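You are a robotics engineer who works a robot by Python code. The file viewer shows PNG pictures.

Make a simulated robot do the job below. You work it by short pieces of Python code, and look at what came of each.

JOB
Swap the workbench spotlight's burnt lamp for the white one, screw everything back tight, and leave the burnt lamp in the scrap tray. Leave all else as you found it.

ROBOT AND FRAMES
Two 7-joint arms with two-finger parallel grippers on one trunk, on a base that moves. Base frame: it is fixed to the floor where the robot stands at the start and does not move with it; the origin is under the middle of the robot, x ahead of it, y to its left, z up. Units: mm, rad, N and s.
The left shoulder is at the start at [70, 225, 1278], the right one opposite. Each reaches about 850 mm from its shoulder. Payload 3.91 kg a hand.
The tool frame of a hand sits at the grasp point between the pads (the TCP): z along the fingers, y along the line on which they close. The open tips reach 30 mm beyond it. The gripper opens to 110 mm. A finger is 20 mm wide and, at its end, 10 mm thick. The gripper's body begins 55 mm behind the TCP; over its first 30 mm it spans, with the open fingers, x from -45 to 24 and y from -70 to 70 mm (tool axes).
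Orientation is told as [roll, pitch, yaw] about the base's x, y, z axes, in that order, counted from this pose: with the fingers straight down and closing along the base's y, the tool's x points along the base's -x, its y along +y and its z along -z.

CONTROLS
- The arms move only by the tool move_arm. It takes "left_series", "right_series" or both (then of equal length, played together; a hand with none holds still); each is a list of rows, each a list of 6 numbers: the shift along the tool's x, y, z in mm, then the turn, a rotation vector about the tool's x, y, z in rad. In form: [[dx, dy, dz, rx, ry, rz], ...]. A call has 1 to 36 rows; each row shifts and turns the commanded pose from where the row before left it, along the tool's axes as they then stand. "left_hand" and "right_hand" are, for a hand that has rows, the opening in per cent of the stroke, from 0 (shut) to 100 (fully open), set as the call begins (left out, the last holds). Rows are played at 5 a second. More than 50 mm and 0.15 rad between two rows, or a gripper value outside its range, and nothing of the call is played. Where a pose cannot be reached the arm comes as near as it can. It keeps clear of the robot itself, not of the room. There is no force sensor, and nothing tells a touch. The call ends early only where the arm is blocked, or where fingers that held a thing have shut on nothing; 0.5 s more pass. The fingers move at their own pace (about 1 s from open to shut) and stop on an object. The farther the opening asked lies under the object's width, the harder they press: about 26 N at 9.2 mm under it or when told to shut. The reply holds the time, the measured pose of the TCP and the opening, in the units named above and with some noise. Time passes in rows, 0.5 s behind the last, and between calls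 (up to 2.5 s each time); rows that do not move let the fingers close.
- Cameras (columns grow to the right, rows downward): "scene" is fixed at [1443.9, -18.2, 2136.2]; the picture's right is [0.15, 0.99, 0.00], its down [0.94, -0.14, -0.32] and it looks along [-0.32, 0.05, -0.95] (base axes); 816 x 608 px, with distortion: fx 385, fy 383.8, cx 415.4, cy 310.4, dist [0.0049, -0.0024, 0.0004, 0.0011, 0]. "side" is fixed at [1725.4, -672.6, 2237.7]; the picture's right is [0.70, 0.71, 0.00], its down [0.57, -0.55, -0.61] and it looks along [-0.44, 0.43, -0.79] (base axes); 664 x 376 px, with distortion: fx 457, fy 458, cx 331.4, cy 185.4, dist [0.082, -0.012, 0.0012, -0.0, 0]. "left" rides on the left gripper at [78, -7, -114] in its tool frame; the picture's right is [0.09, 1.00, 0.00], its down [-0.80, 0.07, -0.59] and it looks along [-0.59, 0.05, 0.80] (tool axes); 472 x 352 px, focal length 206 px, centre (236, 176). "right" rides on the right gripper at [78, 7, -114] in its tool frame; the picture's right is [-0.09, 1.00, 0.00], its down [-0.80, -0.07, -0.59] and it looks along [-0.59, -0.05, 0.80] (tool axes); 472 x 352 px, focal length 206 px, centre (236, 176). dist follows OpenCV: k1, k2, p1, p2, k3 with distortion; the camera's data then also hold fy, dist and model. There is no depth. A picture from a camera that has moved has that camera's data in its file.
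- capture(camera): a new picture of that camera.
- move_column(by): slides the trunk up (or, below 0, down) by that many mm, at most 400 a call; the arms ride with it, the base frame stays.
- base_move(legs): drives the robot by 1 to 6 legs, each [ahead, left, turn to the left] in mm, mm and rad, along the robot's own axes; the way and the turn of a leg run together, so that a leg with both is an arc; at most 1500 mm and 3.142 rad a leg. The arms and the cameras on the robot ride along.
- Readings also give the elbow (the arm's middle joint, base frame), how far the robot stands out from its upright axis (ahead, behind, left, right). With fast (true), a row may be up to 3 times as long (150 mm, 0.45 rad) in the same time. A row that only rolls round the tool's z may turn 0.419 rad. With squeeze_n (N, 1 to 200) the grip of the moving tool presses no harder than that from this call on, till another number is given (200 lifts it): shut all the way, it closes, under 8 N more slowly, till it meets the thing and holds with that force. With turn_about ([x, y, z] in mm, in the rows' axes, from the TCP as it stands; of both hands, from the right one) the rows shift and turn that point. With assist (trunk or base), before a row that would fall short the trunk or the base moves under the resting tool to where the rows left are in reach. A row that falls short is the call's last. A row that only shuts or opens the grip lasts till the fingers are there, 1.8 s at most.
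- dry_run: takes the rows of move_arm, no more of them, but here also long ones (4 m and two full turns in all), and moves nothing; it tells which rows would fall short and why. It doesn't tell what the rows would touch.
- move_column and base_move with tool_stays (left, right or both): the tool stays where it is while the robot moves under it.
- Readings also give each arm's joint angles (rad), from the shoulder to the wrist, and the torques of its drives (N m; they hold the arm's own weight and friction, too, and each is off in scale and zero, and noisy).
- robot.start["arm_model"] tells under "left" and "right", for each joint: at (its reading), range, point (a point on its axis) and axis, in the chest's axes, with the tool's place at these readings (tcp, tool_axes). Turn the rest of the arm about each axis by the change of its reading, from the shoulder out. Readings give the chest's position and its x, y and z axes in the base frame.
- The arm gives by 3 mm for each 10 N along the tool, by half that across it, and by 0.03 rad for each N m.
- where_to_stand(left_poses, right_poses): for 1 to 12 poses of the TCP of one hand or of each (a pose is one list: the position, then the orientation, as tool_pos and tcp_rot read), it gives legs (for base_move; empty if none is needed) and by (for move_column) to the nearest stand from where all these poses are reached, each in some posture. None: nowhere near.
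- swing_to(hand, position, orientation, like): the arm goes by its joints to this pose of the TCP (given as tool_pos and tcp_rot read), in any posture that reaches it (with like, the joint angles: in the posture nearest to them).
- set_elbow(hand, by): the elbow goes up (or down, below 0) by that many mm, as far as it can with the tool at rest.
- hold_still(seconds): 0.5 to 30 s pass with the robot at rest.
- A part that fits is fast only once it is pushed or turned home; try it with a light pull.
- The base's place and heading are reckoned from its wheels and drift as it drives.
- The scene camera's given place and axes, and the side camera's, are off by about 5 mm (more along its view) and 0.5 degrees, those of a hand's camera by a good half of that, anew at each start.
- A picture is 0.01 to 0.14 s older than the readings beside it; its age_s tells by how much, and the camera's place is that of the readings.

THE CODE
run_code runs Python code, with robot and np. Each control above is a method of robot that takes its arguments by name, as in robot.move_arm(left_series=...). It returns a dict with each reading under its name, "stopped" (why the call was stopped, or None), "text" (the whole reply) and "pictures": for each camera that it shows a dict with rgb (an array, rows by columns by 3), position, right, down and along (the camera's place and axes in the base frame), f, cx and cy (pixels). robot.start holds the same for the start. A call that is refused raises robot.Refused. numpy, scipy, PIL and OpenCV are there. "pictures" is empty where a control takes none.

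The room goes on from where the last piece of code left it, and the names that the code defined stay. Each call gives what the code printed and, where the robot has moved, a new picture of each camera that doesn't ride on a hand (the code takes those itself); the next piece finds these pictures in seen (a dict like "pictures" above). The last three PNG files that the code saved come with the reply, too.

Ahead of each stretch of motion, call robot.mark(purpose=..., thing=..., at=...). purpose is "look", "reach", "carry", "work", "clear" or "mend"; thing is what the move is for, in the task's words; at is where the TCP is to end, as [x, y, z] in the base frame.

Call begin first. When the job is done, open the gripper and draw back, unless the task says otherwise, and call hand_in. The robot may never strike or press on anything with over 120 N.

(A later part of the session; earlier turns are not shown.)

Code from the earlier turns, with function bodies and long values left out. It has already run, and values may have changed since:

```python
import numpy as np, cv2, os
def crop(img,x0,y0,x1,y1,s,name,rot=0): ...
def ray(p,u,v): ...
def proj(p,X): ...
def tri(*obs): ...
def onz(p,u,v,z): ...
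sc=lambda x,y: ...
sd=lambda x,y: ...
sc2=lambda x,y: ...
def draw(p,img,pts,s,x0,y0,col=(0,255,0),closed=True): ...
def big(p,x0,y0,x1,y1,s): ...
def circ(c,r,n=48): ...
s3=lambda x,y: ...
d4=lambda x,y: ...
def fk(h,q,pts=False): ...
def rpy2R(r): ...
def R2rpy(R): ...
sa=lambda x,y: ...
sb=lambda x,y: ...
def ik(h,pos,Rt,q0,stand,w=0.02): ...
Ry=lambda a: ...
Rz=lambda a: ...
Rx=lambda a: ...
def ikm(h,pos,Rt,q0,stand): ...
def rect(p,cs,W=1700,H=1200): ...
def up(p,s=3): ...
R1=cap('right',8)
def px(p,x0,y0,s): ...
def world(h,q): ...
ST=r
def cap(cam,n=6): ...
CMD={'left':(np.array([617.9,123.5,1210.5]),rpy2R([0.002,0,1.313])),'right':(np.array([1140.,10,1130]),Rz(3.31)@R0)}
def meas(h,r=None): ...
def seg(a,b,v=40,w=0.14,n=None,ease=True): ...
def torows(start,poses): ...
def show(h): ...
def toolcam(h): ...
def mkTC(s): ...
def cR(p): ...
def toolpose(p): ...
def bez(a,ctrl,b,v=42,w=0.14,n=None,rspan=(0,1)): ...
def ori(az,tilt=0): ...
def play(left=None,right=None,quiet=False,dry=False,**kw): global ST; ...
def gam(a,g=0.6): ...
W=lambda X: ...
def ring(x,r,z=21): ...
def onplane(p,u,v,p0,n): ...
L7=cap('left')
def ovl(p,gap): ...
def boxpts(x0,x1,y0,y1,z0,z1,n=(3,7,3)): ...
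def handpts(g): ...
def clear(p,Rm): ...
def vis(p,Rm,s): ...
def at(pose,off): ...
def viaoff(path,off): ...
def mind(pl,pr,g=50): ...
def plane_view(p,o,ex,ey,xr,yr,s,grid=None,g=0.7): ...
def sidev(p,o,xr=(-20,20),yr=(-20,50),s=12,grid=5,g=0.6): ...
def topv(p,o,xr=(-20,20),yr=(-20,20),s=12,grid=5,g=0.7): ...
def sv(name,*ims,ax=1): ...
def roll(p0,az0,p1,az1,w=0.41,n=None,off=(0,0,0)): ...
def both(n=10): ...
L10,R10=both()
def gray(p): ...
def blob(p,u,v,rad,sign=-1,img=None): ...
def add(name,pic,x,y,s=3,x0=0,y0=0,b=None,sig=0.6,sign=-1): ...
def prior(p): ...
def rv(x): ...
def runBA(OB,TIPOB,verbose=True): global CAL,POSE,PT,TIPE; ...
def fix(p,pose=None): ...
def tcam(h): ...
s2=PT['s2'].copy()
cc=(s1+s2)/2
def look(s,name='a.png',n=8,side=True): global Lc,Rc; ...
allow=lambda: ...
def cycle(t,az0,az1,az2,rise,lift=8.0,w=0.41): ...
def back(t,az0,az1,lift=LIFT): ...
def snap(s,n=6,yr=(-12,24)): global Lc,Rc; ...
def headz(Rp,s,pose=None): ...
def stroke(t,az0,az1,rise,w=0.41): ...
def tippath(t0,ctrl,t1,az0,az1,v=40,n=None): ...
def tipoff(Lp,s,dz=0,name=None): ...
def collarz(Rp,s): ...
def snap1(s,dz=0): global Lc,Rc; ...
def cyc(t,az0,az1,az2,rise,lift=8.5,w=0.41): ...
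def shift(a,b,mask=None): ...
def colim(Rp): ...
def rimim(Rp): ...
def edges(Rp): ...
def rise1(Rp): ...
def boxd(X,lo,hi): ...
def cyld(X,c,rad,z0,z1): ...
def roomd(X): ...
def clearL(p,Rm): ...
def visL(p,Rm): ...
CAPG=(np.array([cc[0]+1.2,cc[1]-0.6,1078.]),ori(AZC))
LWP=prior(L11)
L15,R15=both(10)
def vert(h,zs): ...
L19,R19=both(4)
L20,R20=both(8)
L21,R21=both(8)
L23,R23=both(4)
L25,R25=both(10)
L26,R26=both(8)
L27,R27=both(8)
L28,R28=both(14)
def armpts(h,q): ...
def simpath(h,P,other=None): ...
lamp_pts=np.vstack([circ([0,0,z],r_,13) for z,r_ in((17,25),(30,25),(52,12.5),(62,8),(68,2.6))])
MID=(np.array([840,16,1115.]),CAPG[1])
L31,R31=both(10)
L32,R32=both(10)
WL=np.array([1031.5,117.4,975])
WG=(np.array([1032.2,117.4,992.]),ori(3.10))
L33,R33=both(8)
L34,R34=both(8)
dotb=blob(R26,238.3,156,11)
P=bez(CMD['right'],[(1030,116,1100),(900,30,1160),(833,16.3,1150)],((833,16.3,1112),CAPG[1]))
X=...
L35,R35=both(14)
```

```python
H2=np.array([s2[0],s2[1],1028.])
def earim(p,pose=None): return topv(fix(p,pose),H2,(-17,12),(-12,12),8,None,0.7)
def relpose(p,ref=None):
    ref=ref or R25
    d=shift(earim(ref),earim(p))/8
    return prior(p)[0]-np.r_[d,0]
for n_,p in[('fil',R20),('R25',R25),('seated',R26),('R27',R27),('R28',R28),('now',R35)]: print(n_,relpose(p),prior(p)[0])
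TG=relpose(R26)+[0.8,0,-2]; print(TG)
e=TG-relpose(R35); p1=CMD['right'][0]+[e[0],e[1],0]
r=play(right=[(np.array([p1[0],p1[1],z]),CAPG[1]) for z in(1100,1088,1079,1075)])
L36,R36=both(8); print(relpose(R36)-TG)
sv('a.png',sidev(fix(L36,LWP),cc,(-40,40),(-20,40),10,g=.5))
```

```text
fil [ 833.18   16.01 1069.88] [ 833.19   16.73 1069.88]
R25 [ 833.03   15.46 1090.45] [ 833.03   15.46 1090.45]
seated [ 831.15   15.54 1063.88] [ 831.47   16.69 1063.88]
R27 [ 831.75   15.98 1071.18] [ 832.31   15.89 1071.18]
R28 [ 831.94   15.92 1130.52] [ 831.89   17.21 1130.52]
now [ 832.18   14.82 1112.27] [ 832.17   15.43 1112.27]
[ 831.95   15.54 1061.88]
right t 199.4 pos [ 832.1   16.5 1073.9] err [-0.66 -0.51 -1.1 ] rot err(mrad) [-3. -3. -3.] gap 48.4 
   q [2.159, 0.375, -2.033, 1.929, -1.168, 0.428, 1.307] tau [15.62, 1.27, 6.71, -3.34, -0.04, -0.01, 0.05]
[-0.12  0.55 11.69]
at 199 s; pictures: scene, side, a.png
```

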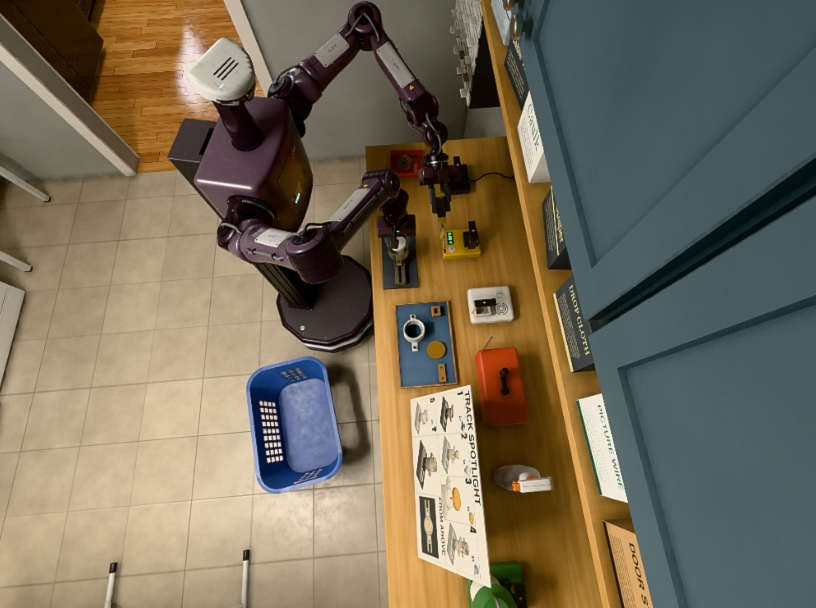

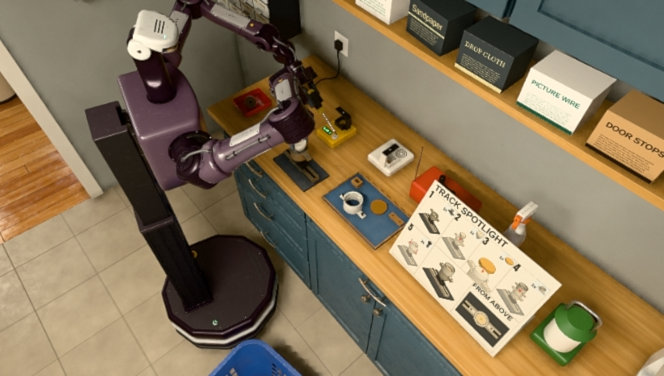

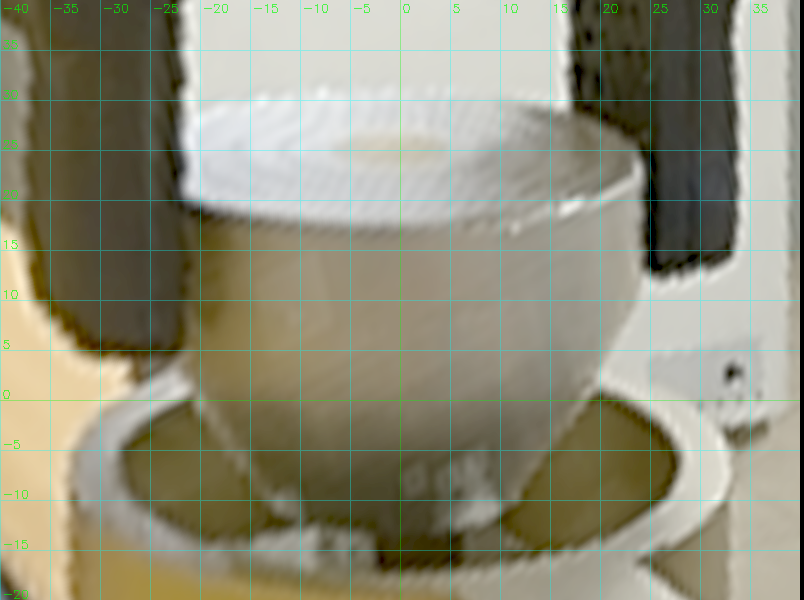

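```python
robot.mark(purpose='work',thing='white lamp',at=[832,15.5,1062])
p1=CMD['right'][0]+[0,-0.8,0]
r=play(right=[(np.array([p1[0],p1[1],z]),CAPG[1]) for z in(1073,1071,1069,1067)])
L37,R37=both(8); print(relpose(R37)-TG)
sv('a.png',sidev(fix(L37,LWP),cc,(-40,40),(-20,40),10,g=.5))
```

```text
right t 201.0 pos [ 831.6   16.7 1067. ] err [-1.16  0.49  0.  ] rot err(mrad) [-3. -3. -3.] gap 48.4 
   q [2.143, 0.372, -2.04, 1.929, -1.161, 0.412, 1.309] tau [15.34, 1.57, 5.94, -2.98, 0.02, -0.32, 0.0]
[-0.43  0.25  4.91]
at 201 s; pictures: scene, side, a.png
```

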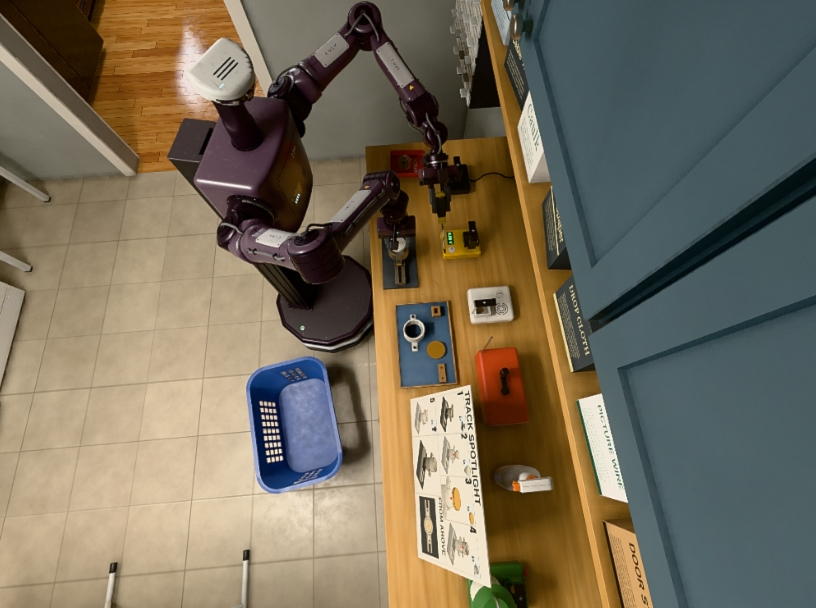

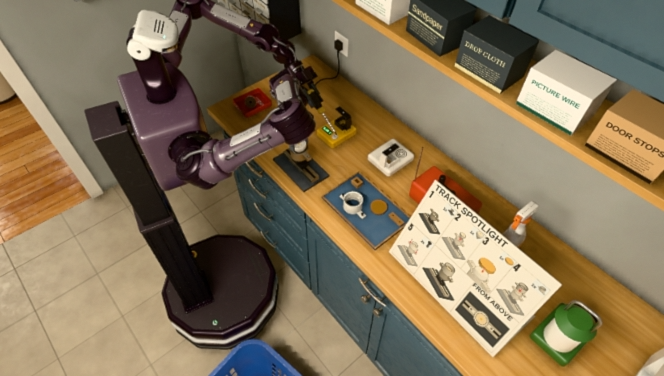

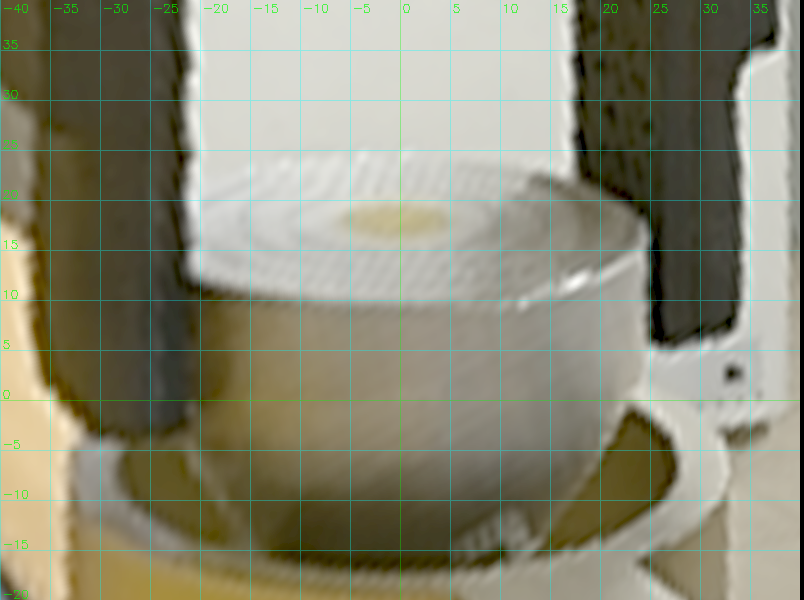

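```python
r=play(right=vert('right',[1064.5,1062,1060,1058,1056,1056]))
L38,R38=both(10); print(relpose(R38)-TG, blob(R38,238.3,158,11,-1,R38['rgb'][...,2].astype(np.float32)))
sv('a.png',*[sidev(fix(p,LWP),cc,(-40,40),(-22,30),10,g=.5) for p in(L38,L26)])
```

```text
right t 202.3 pos [ 831.8   14.8 1062.2] err [-0.96 -1.41  6.2 ] rot err(mrad) [-4. -1. -5.] gap 48.4 
   q [2.128, 0.368, -2.046, 1.918, -1.157, 0.403, 1.302] tau [10.07, -0.25, 3.05, -2.59, 0.55, -0.78, 0.03]
[-0.29  0.   -0.02] (np.float64(238.48044075515702), np.float64(158.24450750353958))
at 202 s; pictures: scene, side, a.png
```

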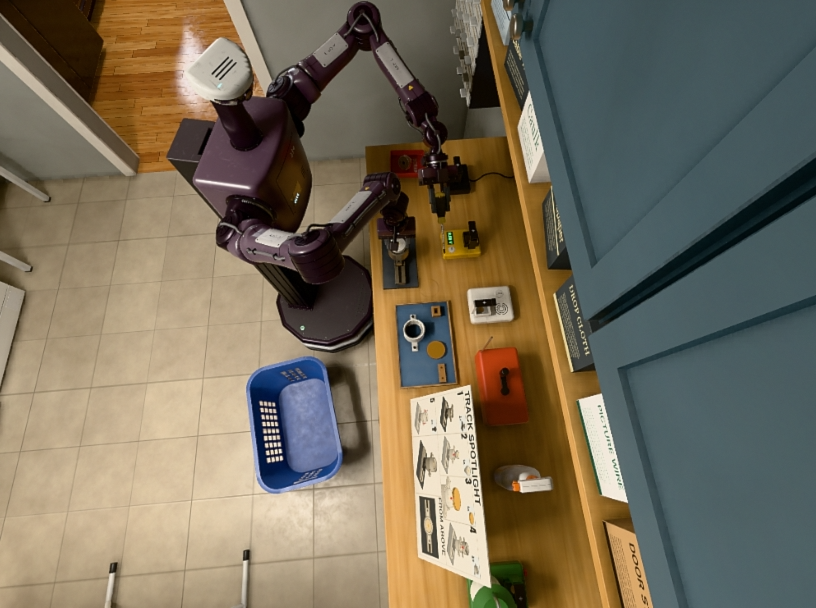

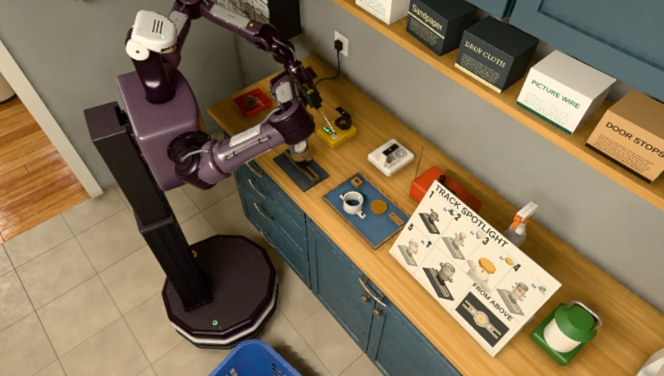

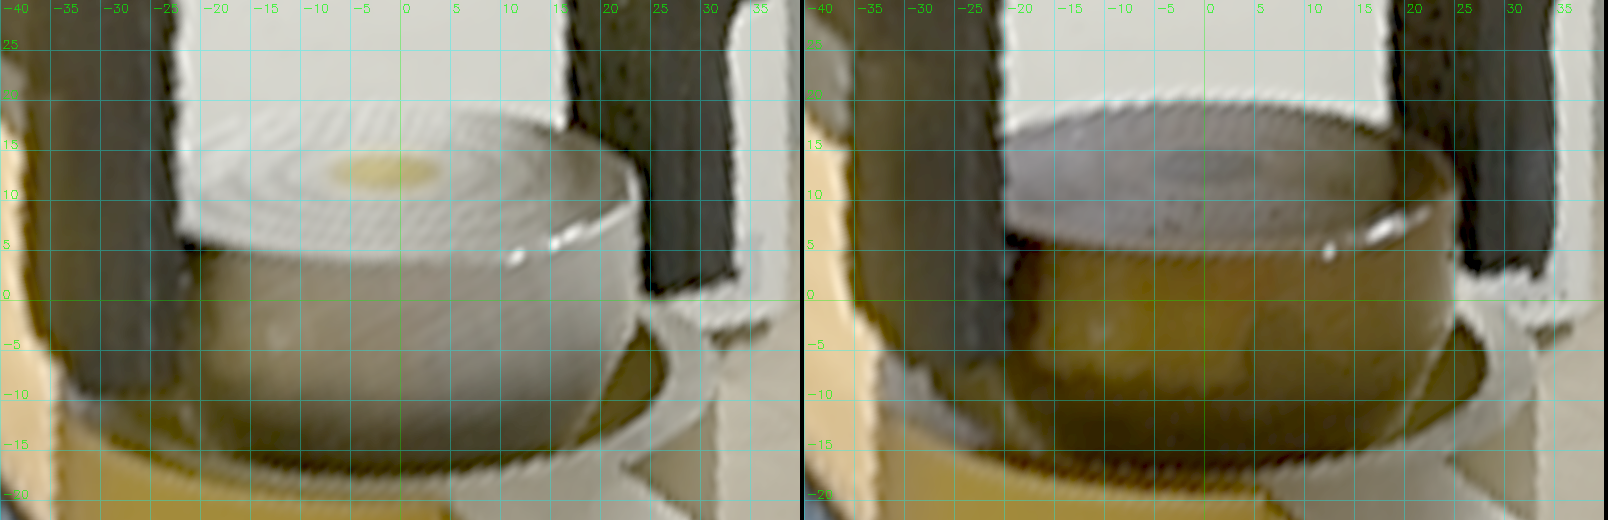

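```python
r=play(right=vert('right',[1059,1061,1061,1061,1061,1063,1065,1066]),right_hand=0,squeeze_n=1.5)
L39,R39=both(10); print(relpose(R39)-TG, blob(R39,238.3,157,11,-1,R39['rgb'][...,2].astype(np.float32)))
sv('a.png',*[sidev(fix(p,LWP),cc,(-40,40),(-22,30),10,g=.5) for p in(L39,L25)])
```

```text
right t 204.5 pos [ 831.4   16.5 1064.9] err [-1.36  0.29 -1.1 ] rot err(mrad) [-0. -3. -2.] gap 49.6 
   q [2.145, 0.372, -2.053, 1.934, -1.147, 0.405, 1.312] tau [17.46, 1.72, 7.42, -4.5, 0.0, -0.51, -0.03]
[0.27 0.08 2.46] (np.float64(238.56990074669127), np.float64(157.16445662397987))
at 205 s; pictures: scene, side, a.png
```

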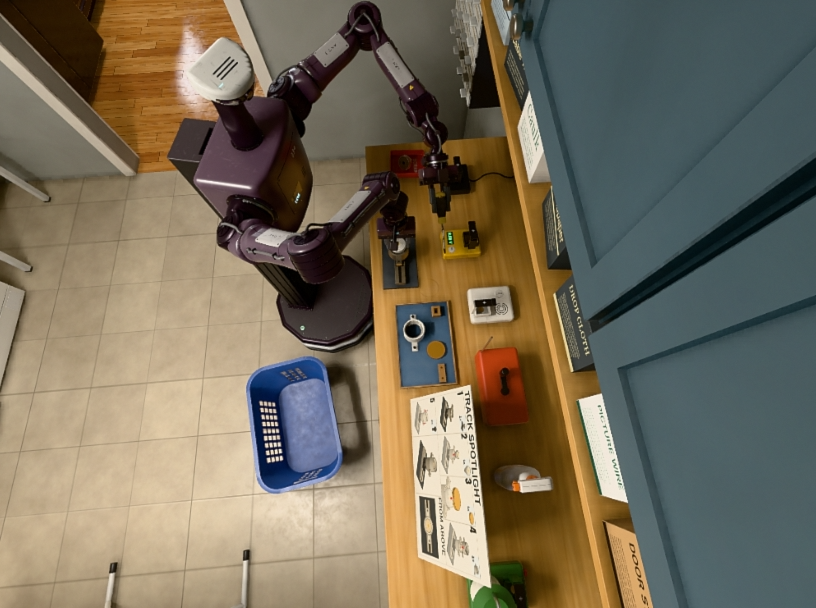

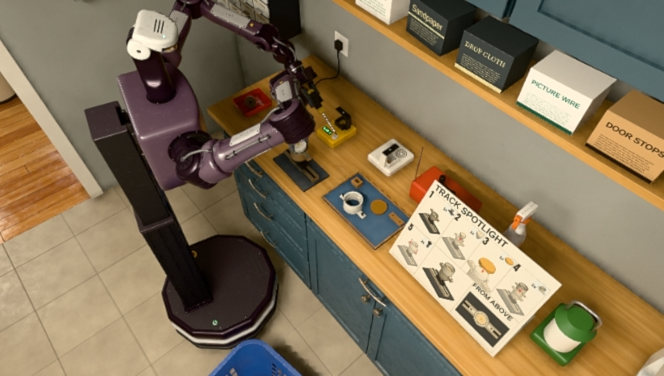

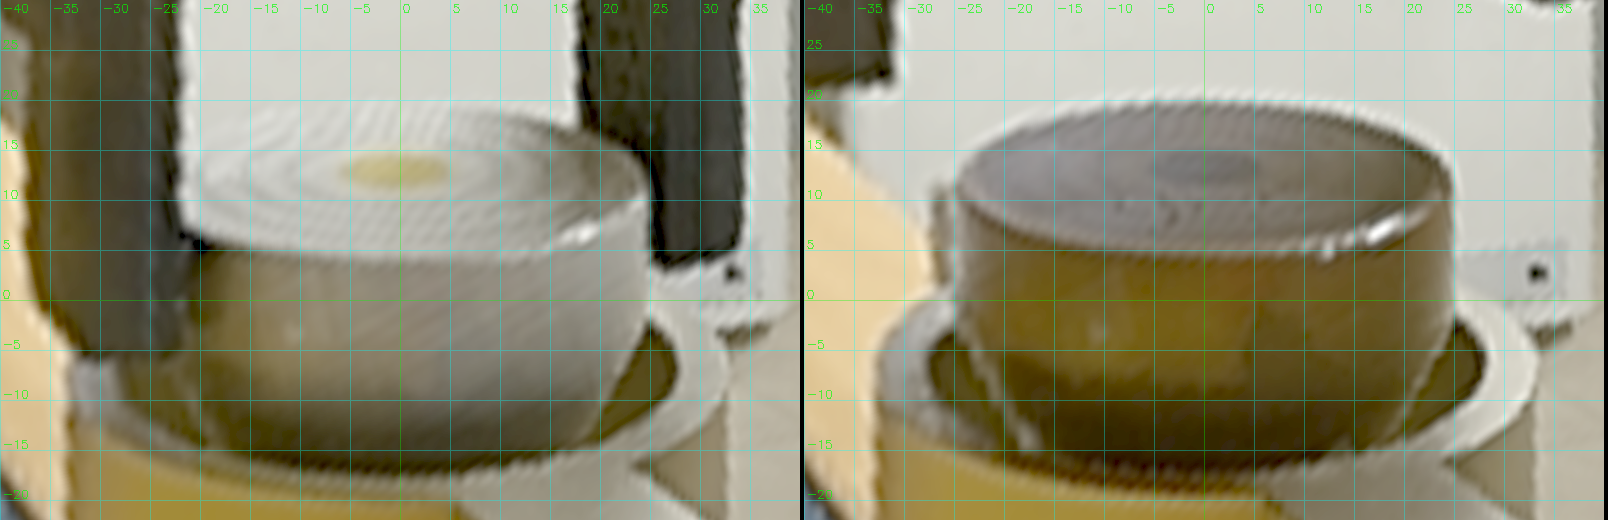

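```python
robot.mark(purpose='reach',thing='amber filter',at=[1160,101,955])
P=[CMD['right']]*2+vert('right',[1074,1088])
P+=bez(P[-1],[(835,17,1130),(1050,70,1110),(1160,101,1070)],((1160,101,985),CAPG[1]))
r=play(right=P,right_hand=61,squeeze_n=18)
L40,R40=both(8); print(prior(R40)[0])
FP=np.array([1160,101,933.])
sv('a.png',topv(fix(R40),FP,(-35,35),(-35,55),8),sidev(fix(L40,LWP),cc,(-40,40),(-22,30),10,g=.5))
```

```text
right t 209.0 pos [1158.2  101.5  984.8] err [-1.8  0.5 -0.2] rot err(mrad) [-2. -1. -2.] gap 67.5 
   q [1.85, 0.654, -2.264, 1.126, -1.183, 0.414, 0.271] tau [19.67, -2.09, 5.72, -2.51, -0.15, -0.1, 0.12]
[1158.62  101.71  983.55]
at 209 s; pictures: scene, side, a.png
```

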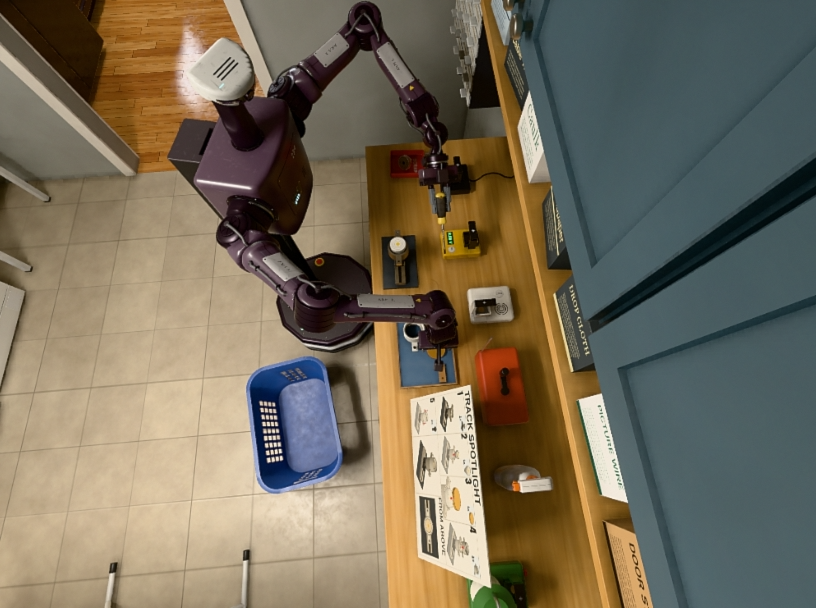

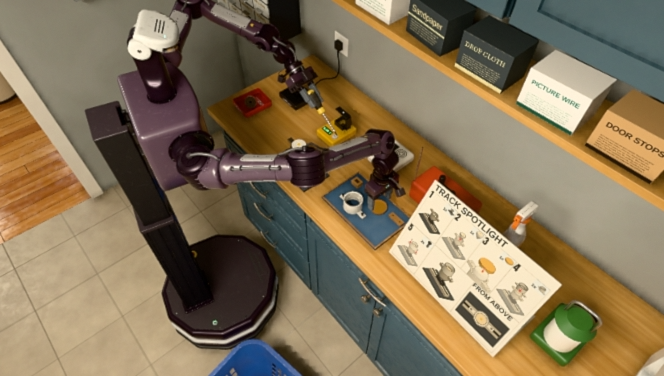

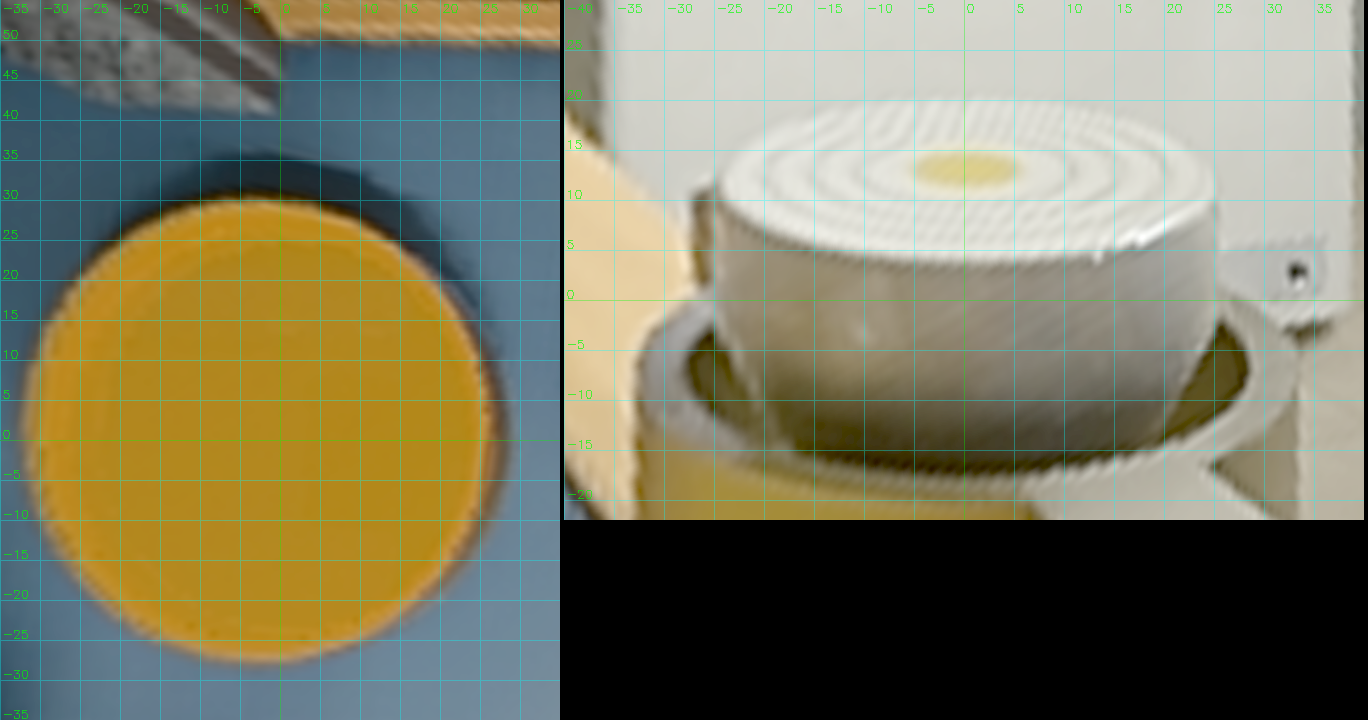

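```python
G=(np.array([1160.2,101.5,954.8]),CAPG[1])
r=play(right=[(G[0]+[0,0,dz],G[1]) for dz in(18,8,2,0)])
r=play(right=[G],right_hand=0,squeeze_n=18)
L41,R41=both(8); print(prior(R41)[0])
def inhand(p,z,xr=(-35,35),yr=(-35,35),s=8,grid=None):
    t=dict(tcam('right')); t['rgb']=p['rgb']; return plane_view(t,[0,0,z],[1,0,0],[0,-1,0],xr,yr,s,grid)
print(shift(inhand(R23,21),inhand(R41,21))/8)
if 55<ST['right_finger_gap']<58:
    robot.mark(purpose='carry',thing='amber filter',at=[833,16,1070])
    P=vert('right',[962,978])
    P+=bez(P[-1],[(1158,100,1080),(900,30,1160),(833.6,16.3,1130)],((833.6,16.3,1084),CAPG[1]))
    r=play(right=P)
    L42,R42=both(10); print(relpose(R42)-relpose(R20),relpose(R21)-relpose(R20))
    sv('a.png',*[inhand(p,21,grid=5) for p in(R20,R21,R42)])
    sv('b.png',*[sidev(fix(p,LWP),cc,(-40,40),(-20,45),10,g=.6) for p in(L42,L21)])
```

```text
right t 210.1 pos [1158.2  102.6  954. ] err [-2.   1.1 -0.8] rot err(mrad) [-0. -1. -2.] gap 67.5 
   q [1.758, 0.654, -2.203, 1.082, -1.169, 0.363, 0.25] tau [19.42, -0.79, 5.96, -2.4, -0.1, -0.03, -0.01]
right t 211.1 pos [1158.4  102.1  954. ] err [-1.8  0.6 -0.8] rot err(mrad) [-2. -2. -3.] gap 56.2 
   q [1.758, 0.654, -2.204, 1.08, -1.171, 0.367, 0.248] tau [20.6, -0.68, 5.92, -2.67, -0.03, -0.02, 0.07]
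[1159.47  102.54  953.75]
[-0.69  0.04]
right t 215.2 pos [ 834.1   14.7 1085.1] err [ 0.5 -1.6  1.1] rot err(mrad) [-2. -2. -3.] gap 56.2 
   q [2.194, 0.384, -2.039, 1.939, -1.168, 0.457, 1.306] tau [14.78, 1.48, 6.34, -2.96, -0.07, -0.07, -0.01]
[ 1.05 -1.43 14.56] [-1.31  0.02 14.66]
at 215 s; pictures: scene, side, a.png, b.png
```

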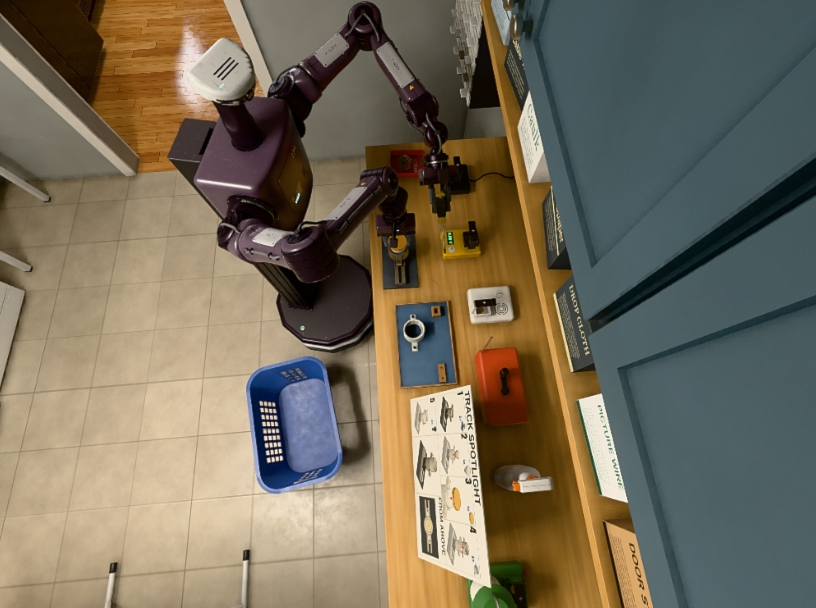

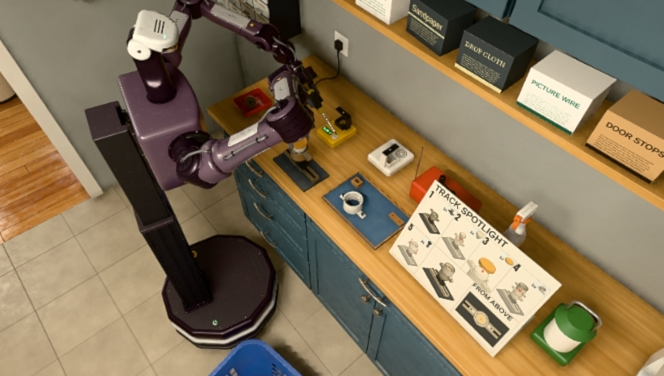

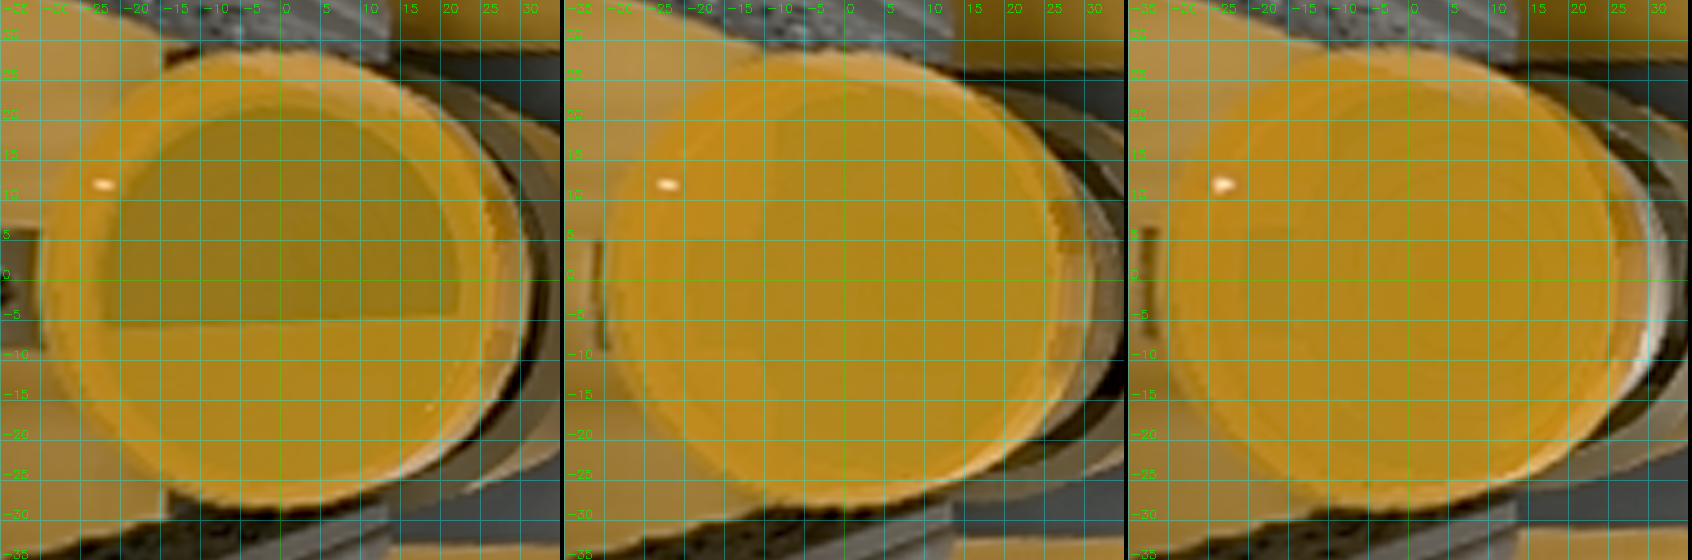

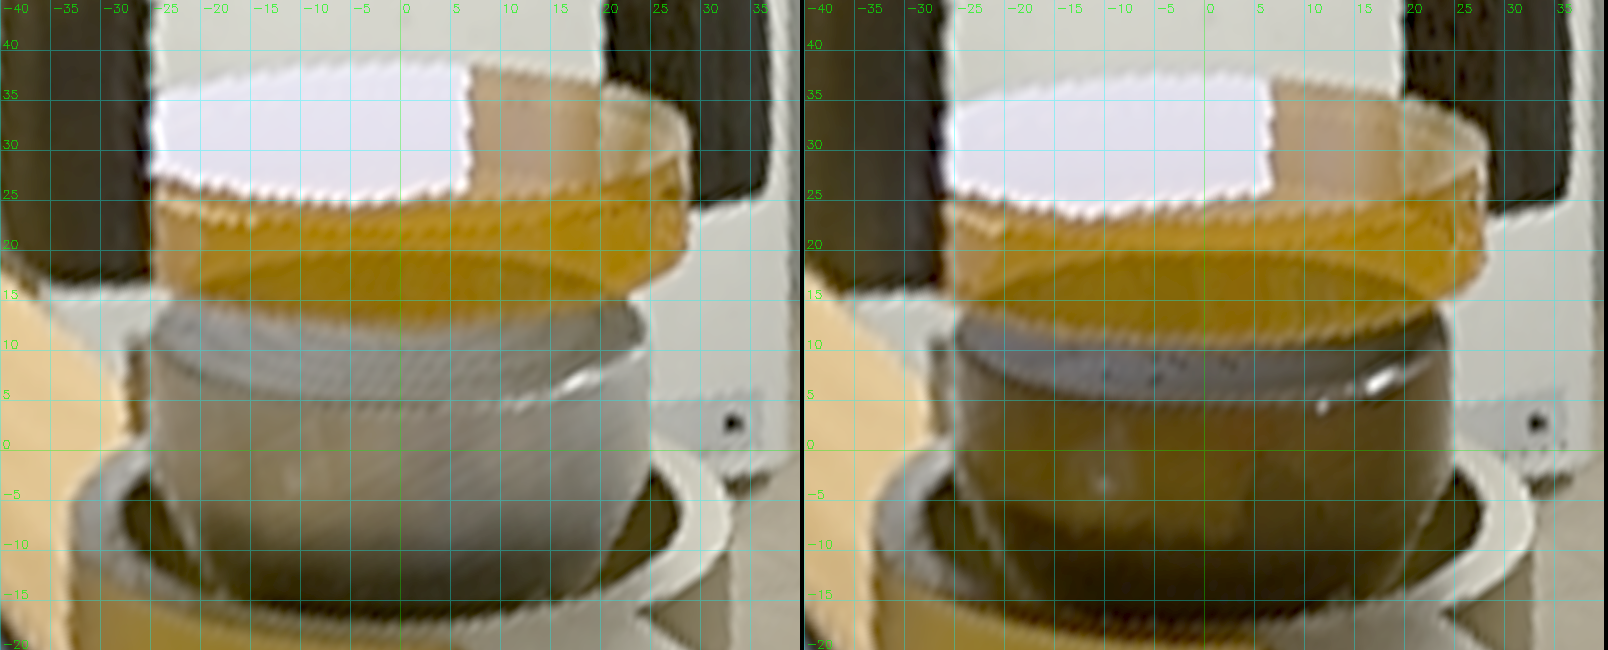

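```python
robot.mark(purpose='work',thing='amber filter',at=[833.4,15.8,1069])
p1=CMD['right'][0]+[-0.8,1.15,0]
r=play(right=[(np.array([p1[0],p1[1],z]),CAPG[1]) for z in(1080,1077.5,1075,1072.5)])
L43,R43=both(8); print(relpose(R43)-relpose(R20))
sv('a.png',*[sidev(fix(p,LWP),cc,(-40,40),(-20,35),10,g=.6) for p in(L43,L20)])
```

```text
right t 216.2 pos [ 832.9   17.5 1076.3] err [0.1  0.05 3.8 ] rot err(mrad) [-8. -1. -4.] gap 56.3 
   q [2.169, 0.367, -2.047, 1.916, -1.159, 0.443, 1.3] tau [11.08, -0.51, 4.5, -1.87, 0.47, -0.06, 0.02]
[-0.5   1.23  5.59]
at 216 s; pictures: scene, side, a.png
```

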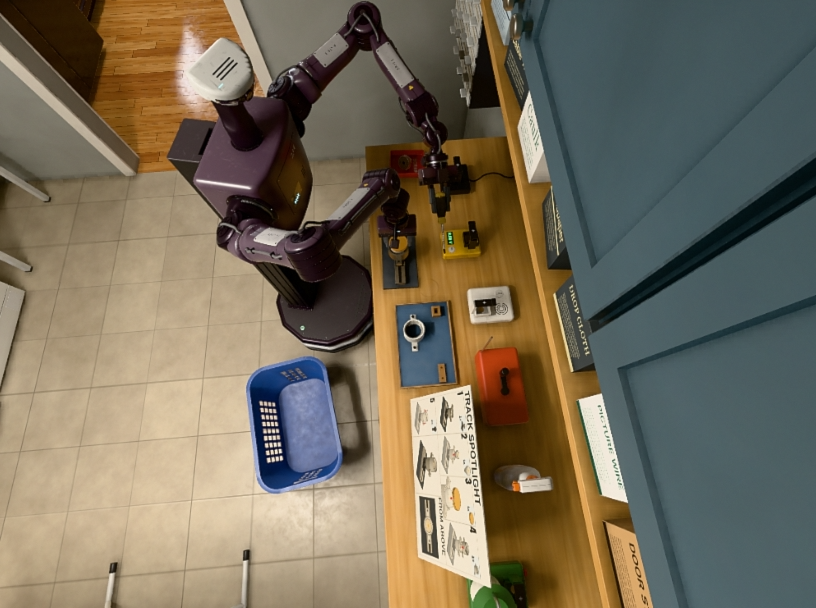

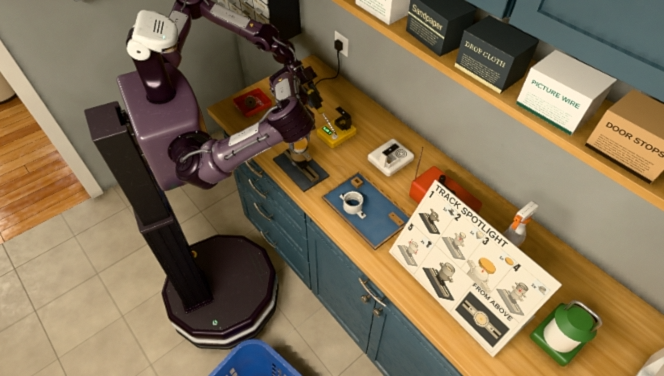

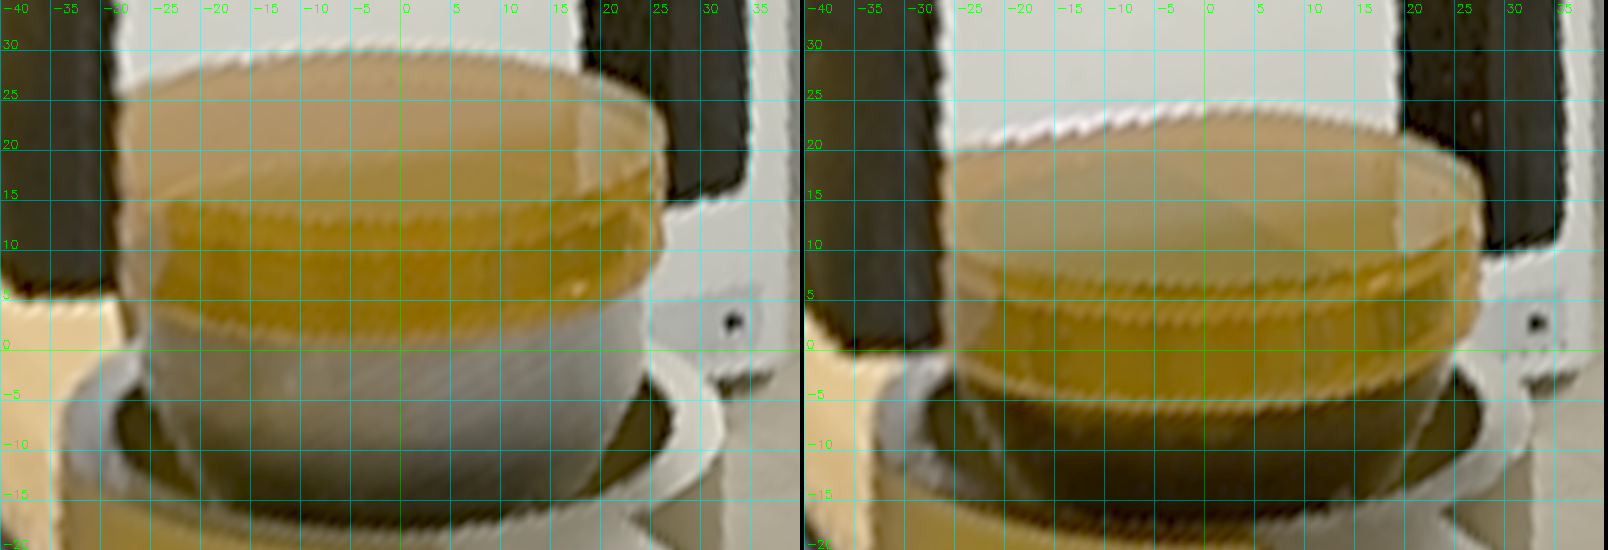

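```python
p0=CMD['right'][0].copy()
r=play(right=[(np.array([p0[0]+dx,p0[1]+dy,z]),CAPG[1]) for dx,dy,z in((0.2,-0.5,1075.5),(0.6,-1.6,1075.5),(0.6,-1.8,1074.5),(0.6,-1.7,1072.5))])
L43,R43=both(8); print(relpose(R43)-relpose(R20))
sv('a.png',*[sidev(fix(p,LWP),cc,(-40,40),(-20,35),10,g=.6) for p in(L43,)])
```

```text
right t 217.3 pos [ 833.4   17.5 1072.3] err [-0.    1.75 -0.2 ] rot err(mrad) [-2. -1. -4.] gap 56.2 
   q [2.164, 0.377, -2.046, 1.932, -1.155, 0.429, 1.307] tau [15.46, 1.13, 6.15, -2.95, -0.05, 0.01, -0.05]
[-0.04 -0.08  2.36]
at 217 s; pictures: scene, side, a.png
```

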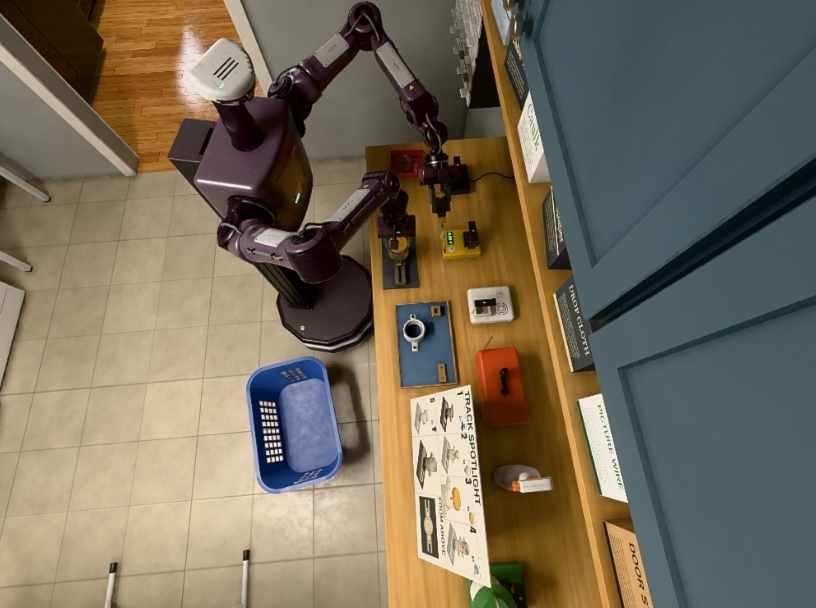

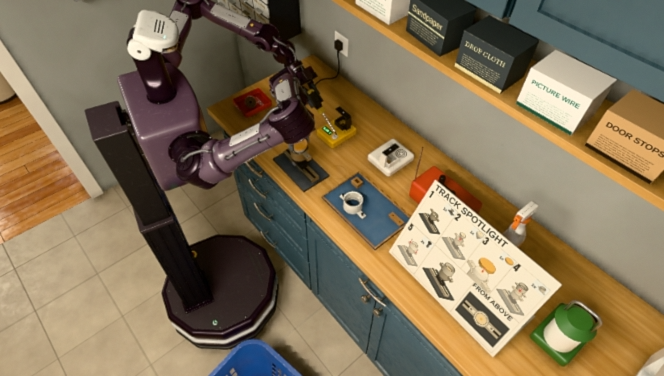

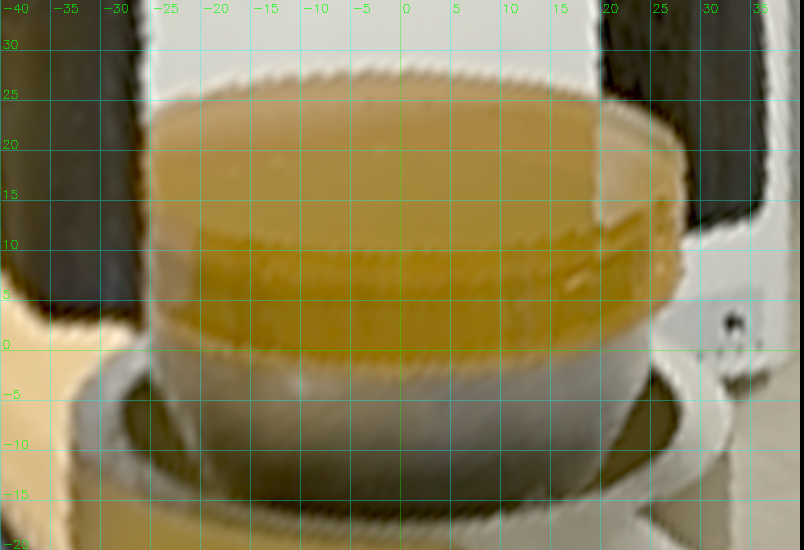

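```python
r=play(right=vert('right',[1070.5,1068.5,1066.5,1064.5,1064.5]))
L44,R44=both(8); print(relpose(R44)-relpose(R20))
r=play(right=vert('right',[1066.5,1068,1068,1068,1068,1070,1071.5]),right_hand=0,squeeze_n=1.0)
L45,R45=both(8); print(relpose(R45)-relpose(R20))
sv('a.png',*[sidev(fix(p,LWP),cc,(-40,40),(-20,35),7,g=.6) for p in(L44,L45,L20)])
```

```text
right t 218.3 pos [ 834.2   15.1 1068.7] err [ 0.8  -0.65  4.2 ] rot err(mrad) [ 0.  0. -4.] gap 56.2 
   q [2.154, 0.377, -2.051, 1.93, -1.148, 0.417, 1.304] tau [11.83, -0.43, 4.28, -3.16, 0.1, -0.46, -0.03]
[ 0.36 -0.81 -1.1 ]
right t 220.1 pos [ 833.3   16.  1070.6] err [-0.1   0.25 -0.9 ] rot err(mrad) [-4.  0. -2.] gap 57.2 
   q [2.157, 0.379, -2.047, 1.932, -1.155, 0.422, 1.304] tau [15.66, 0.61, 6.59, -2.97, -0.09, 0.08, 0.07]
[ 0.66 -0.15 -0.42]
at 220 s; pictures: scene, side, a.png
```

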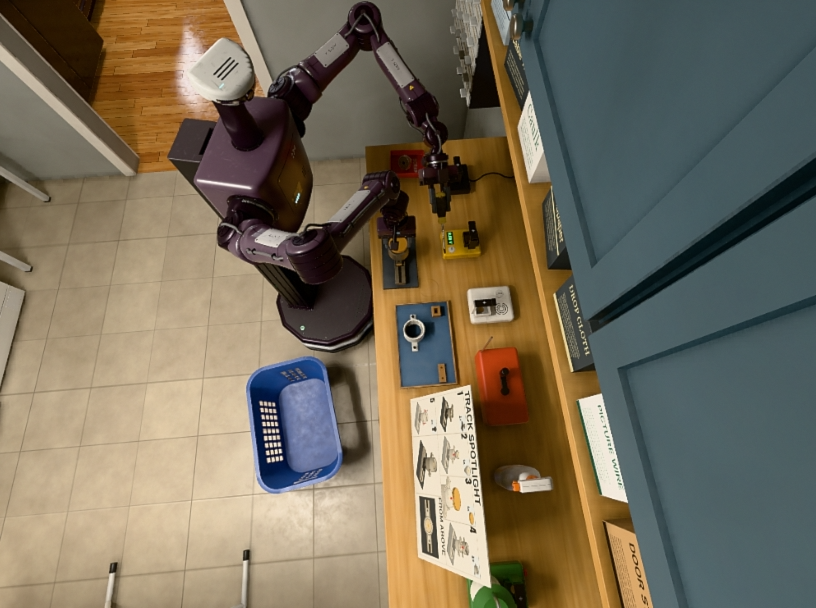

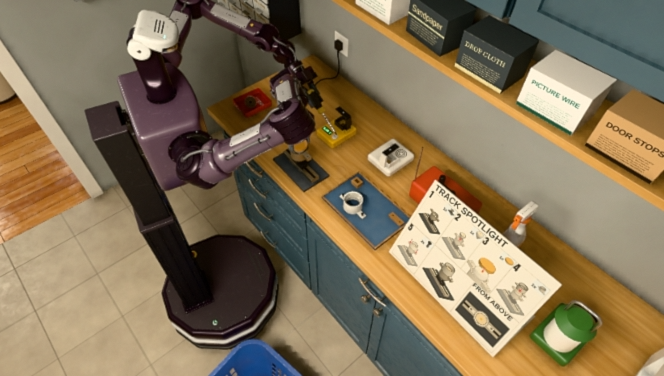

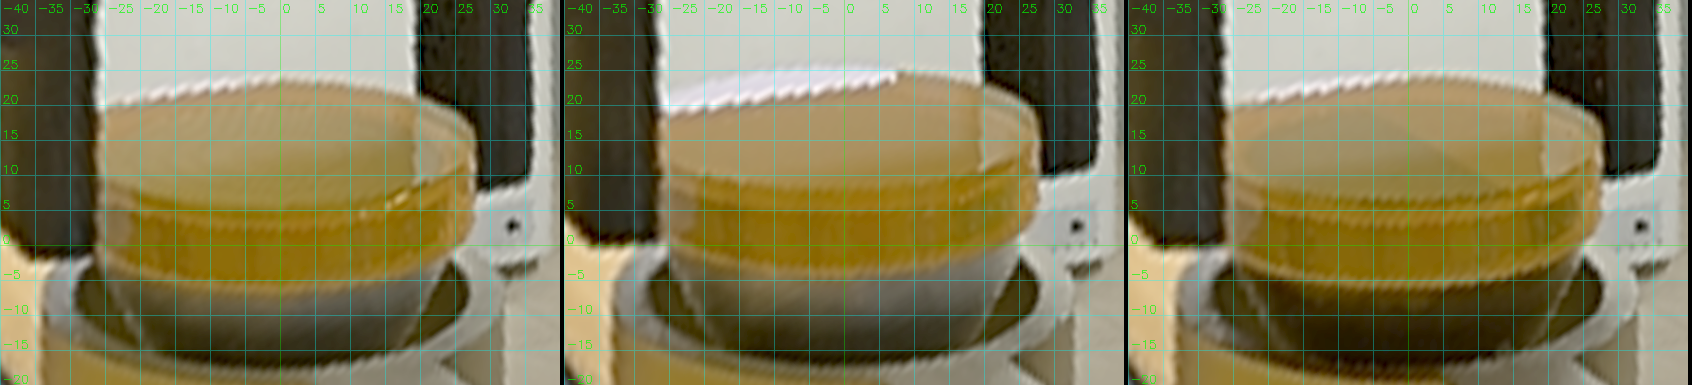

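```python
def sv_(p,xr,yr): return sidev(fix(p,LWP),cc,xr,yr,10,None,.7)
for n_,a,b in[('old filter open->gripped',L19,L20),('old filter L15->L19',L15,L19),('old lamp open->gripped',L25,L26),('old L19 -> new pressed',L19,L44)]:
    try: print(n_,'housing',shift(sv_(a,(18,31),(-21,-8)),sv_(b,(18,31),(-21,-8)))/10)
    except Exception as e: print('x')
sv('a.png',*[sidev(fix(p,LWP),cc,(-40,40),(-20,30),11,g=.6) for p in(L19,L20)])
sv('b.png',*[topv(fix(p),[cc[0],cc[1],1048.3],(-36,64),(-34,34),8) for p in(R19,R20)])
```

```text
old filter open->gripped housing [-0.09  0.02]
old filter L15->L19 housing [-0.55  0.3 ]
old lamp open->gripped housing [0.74 0.36]
old L19 -> new pressed housing [-1.02 -0.45]
at 220 s; pictures: a.png, b.png
```

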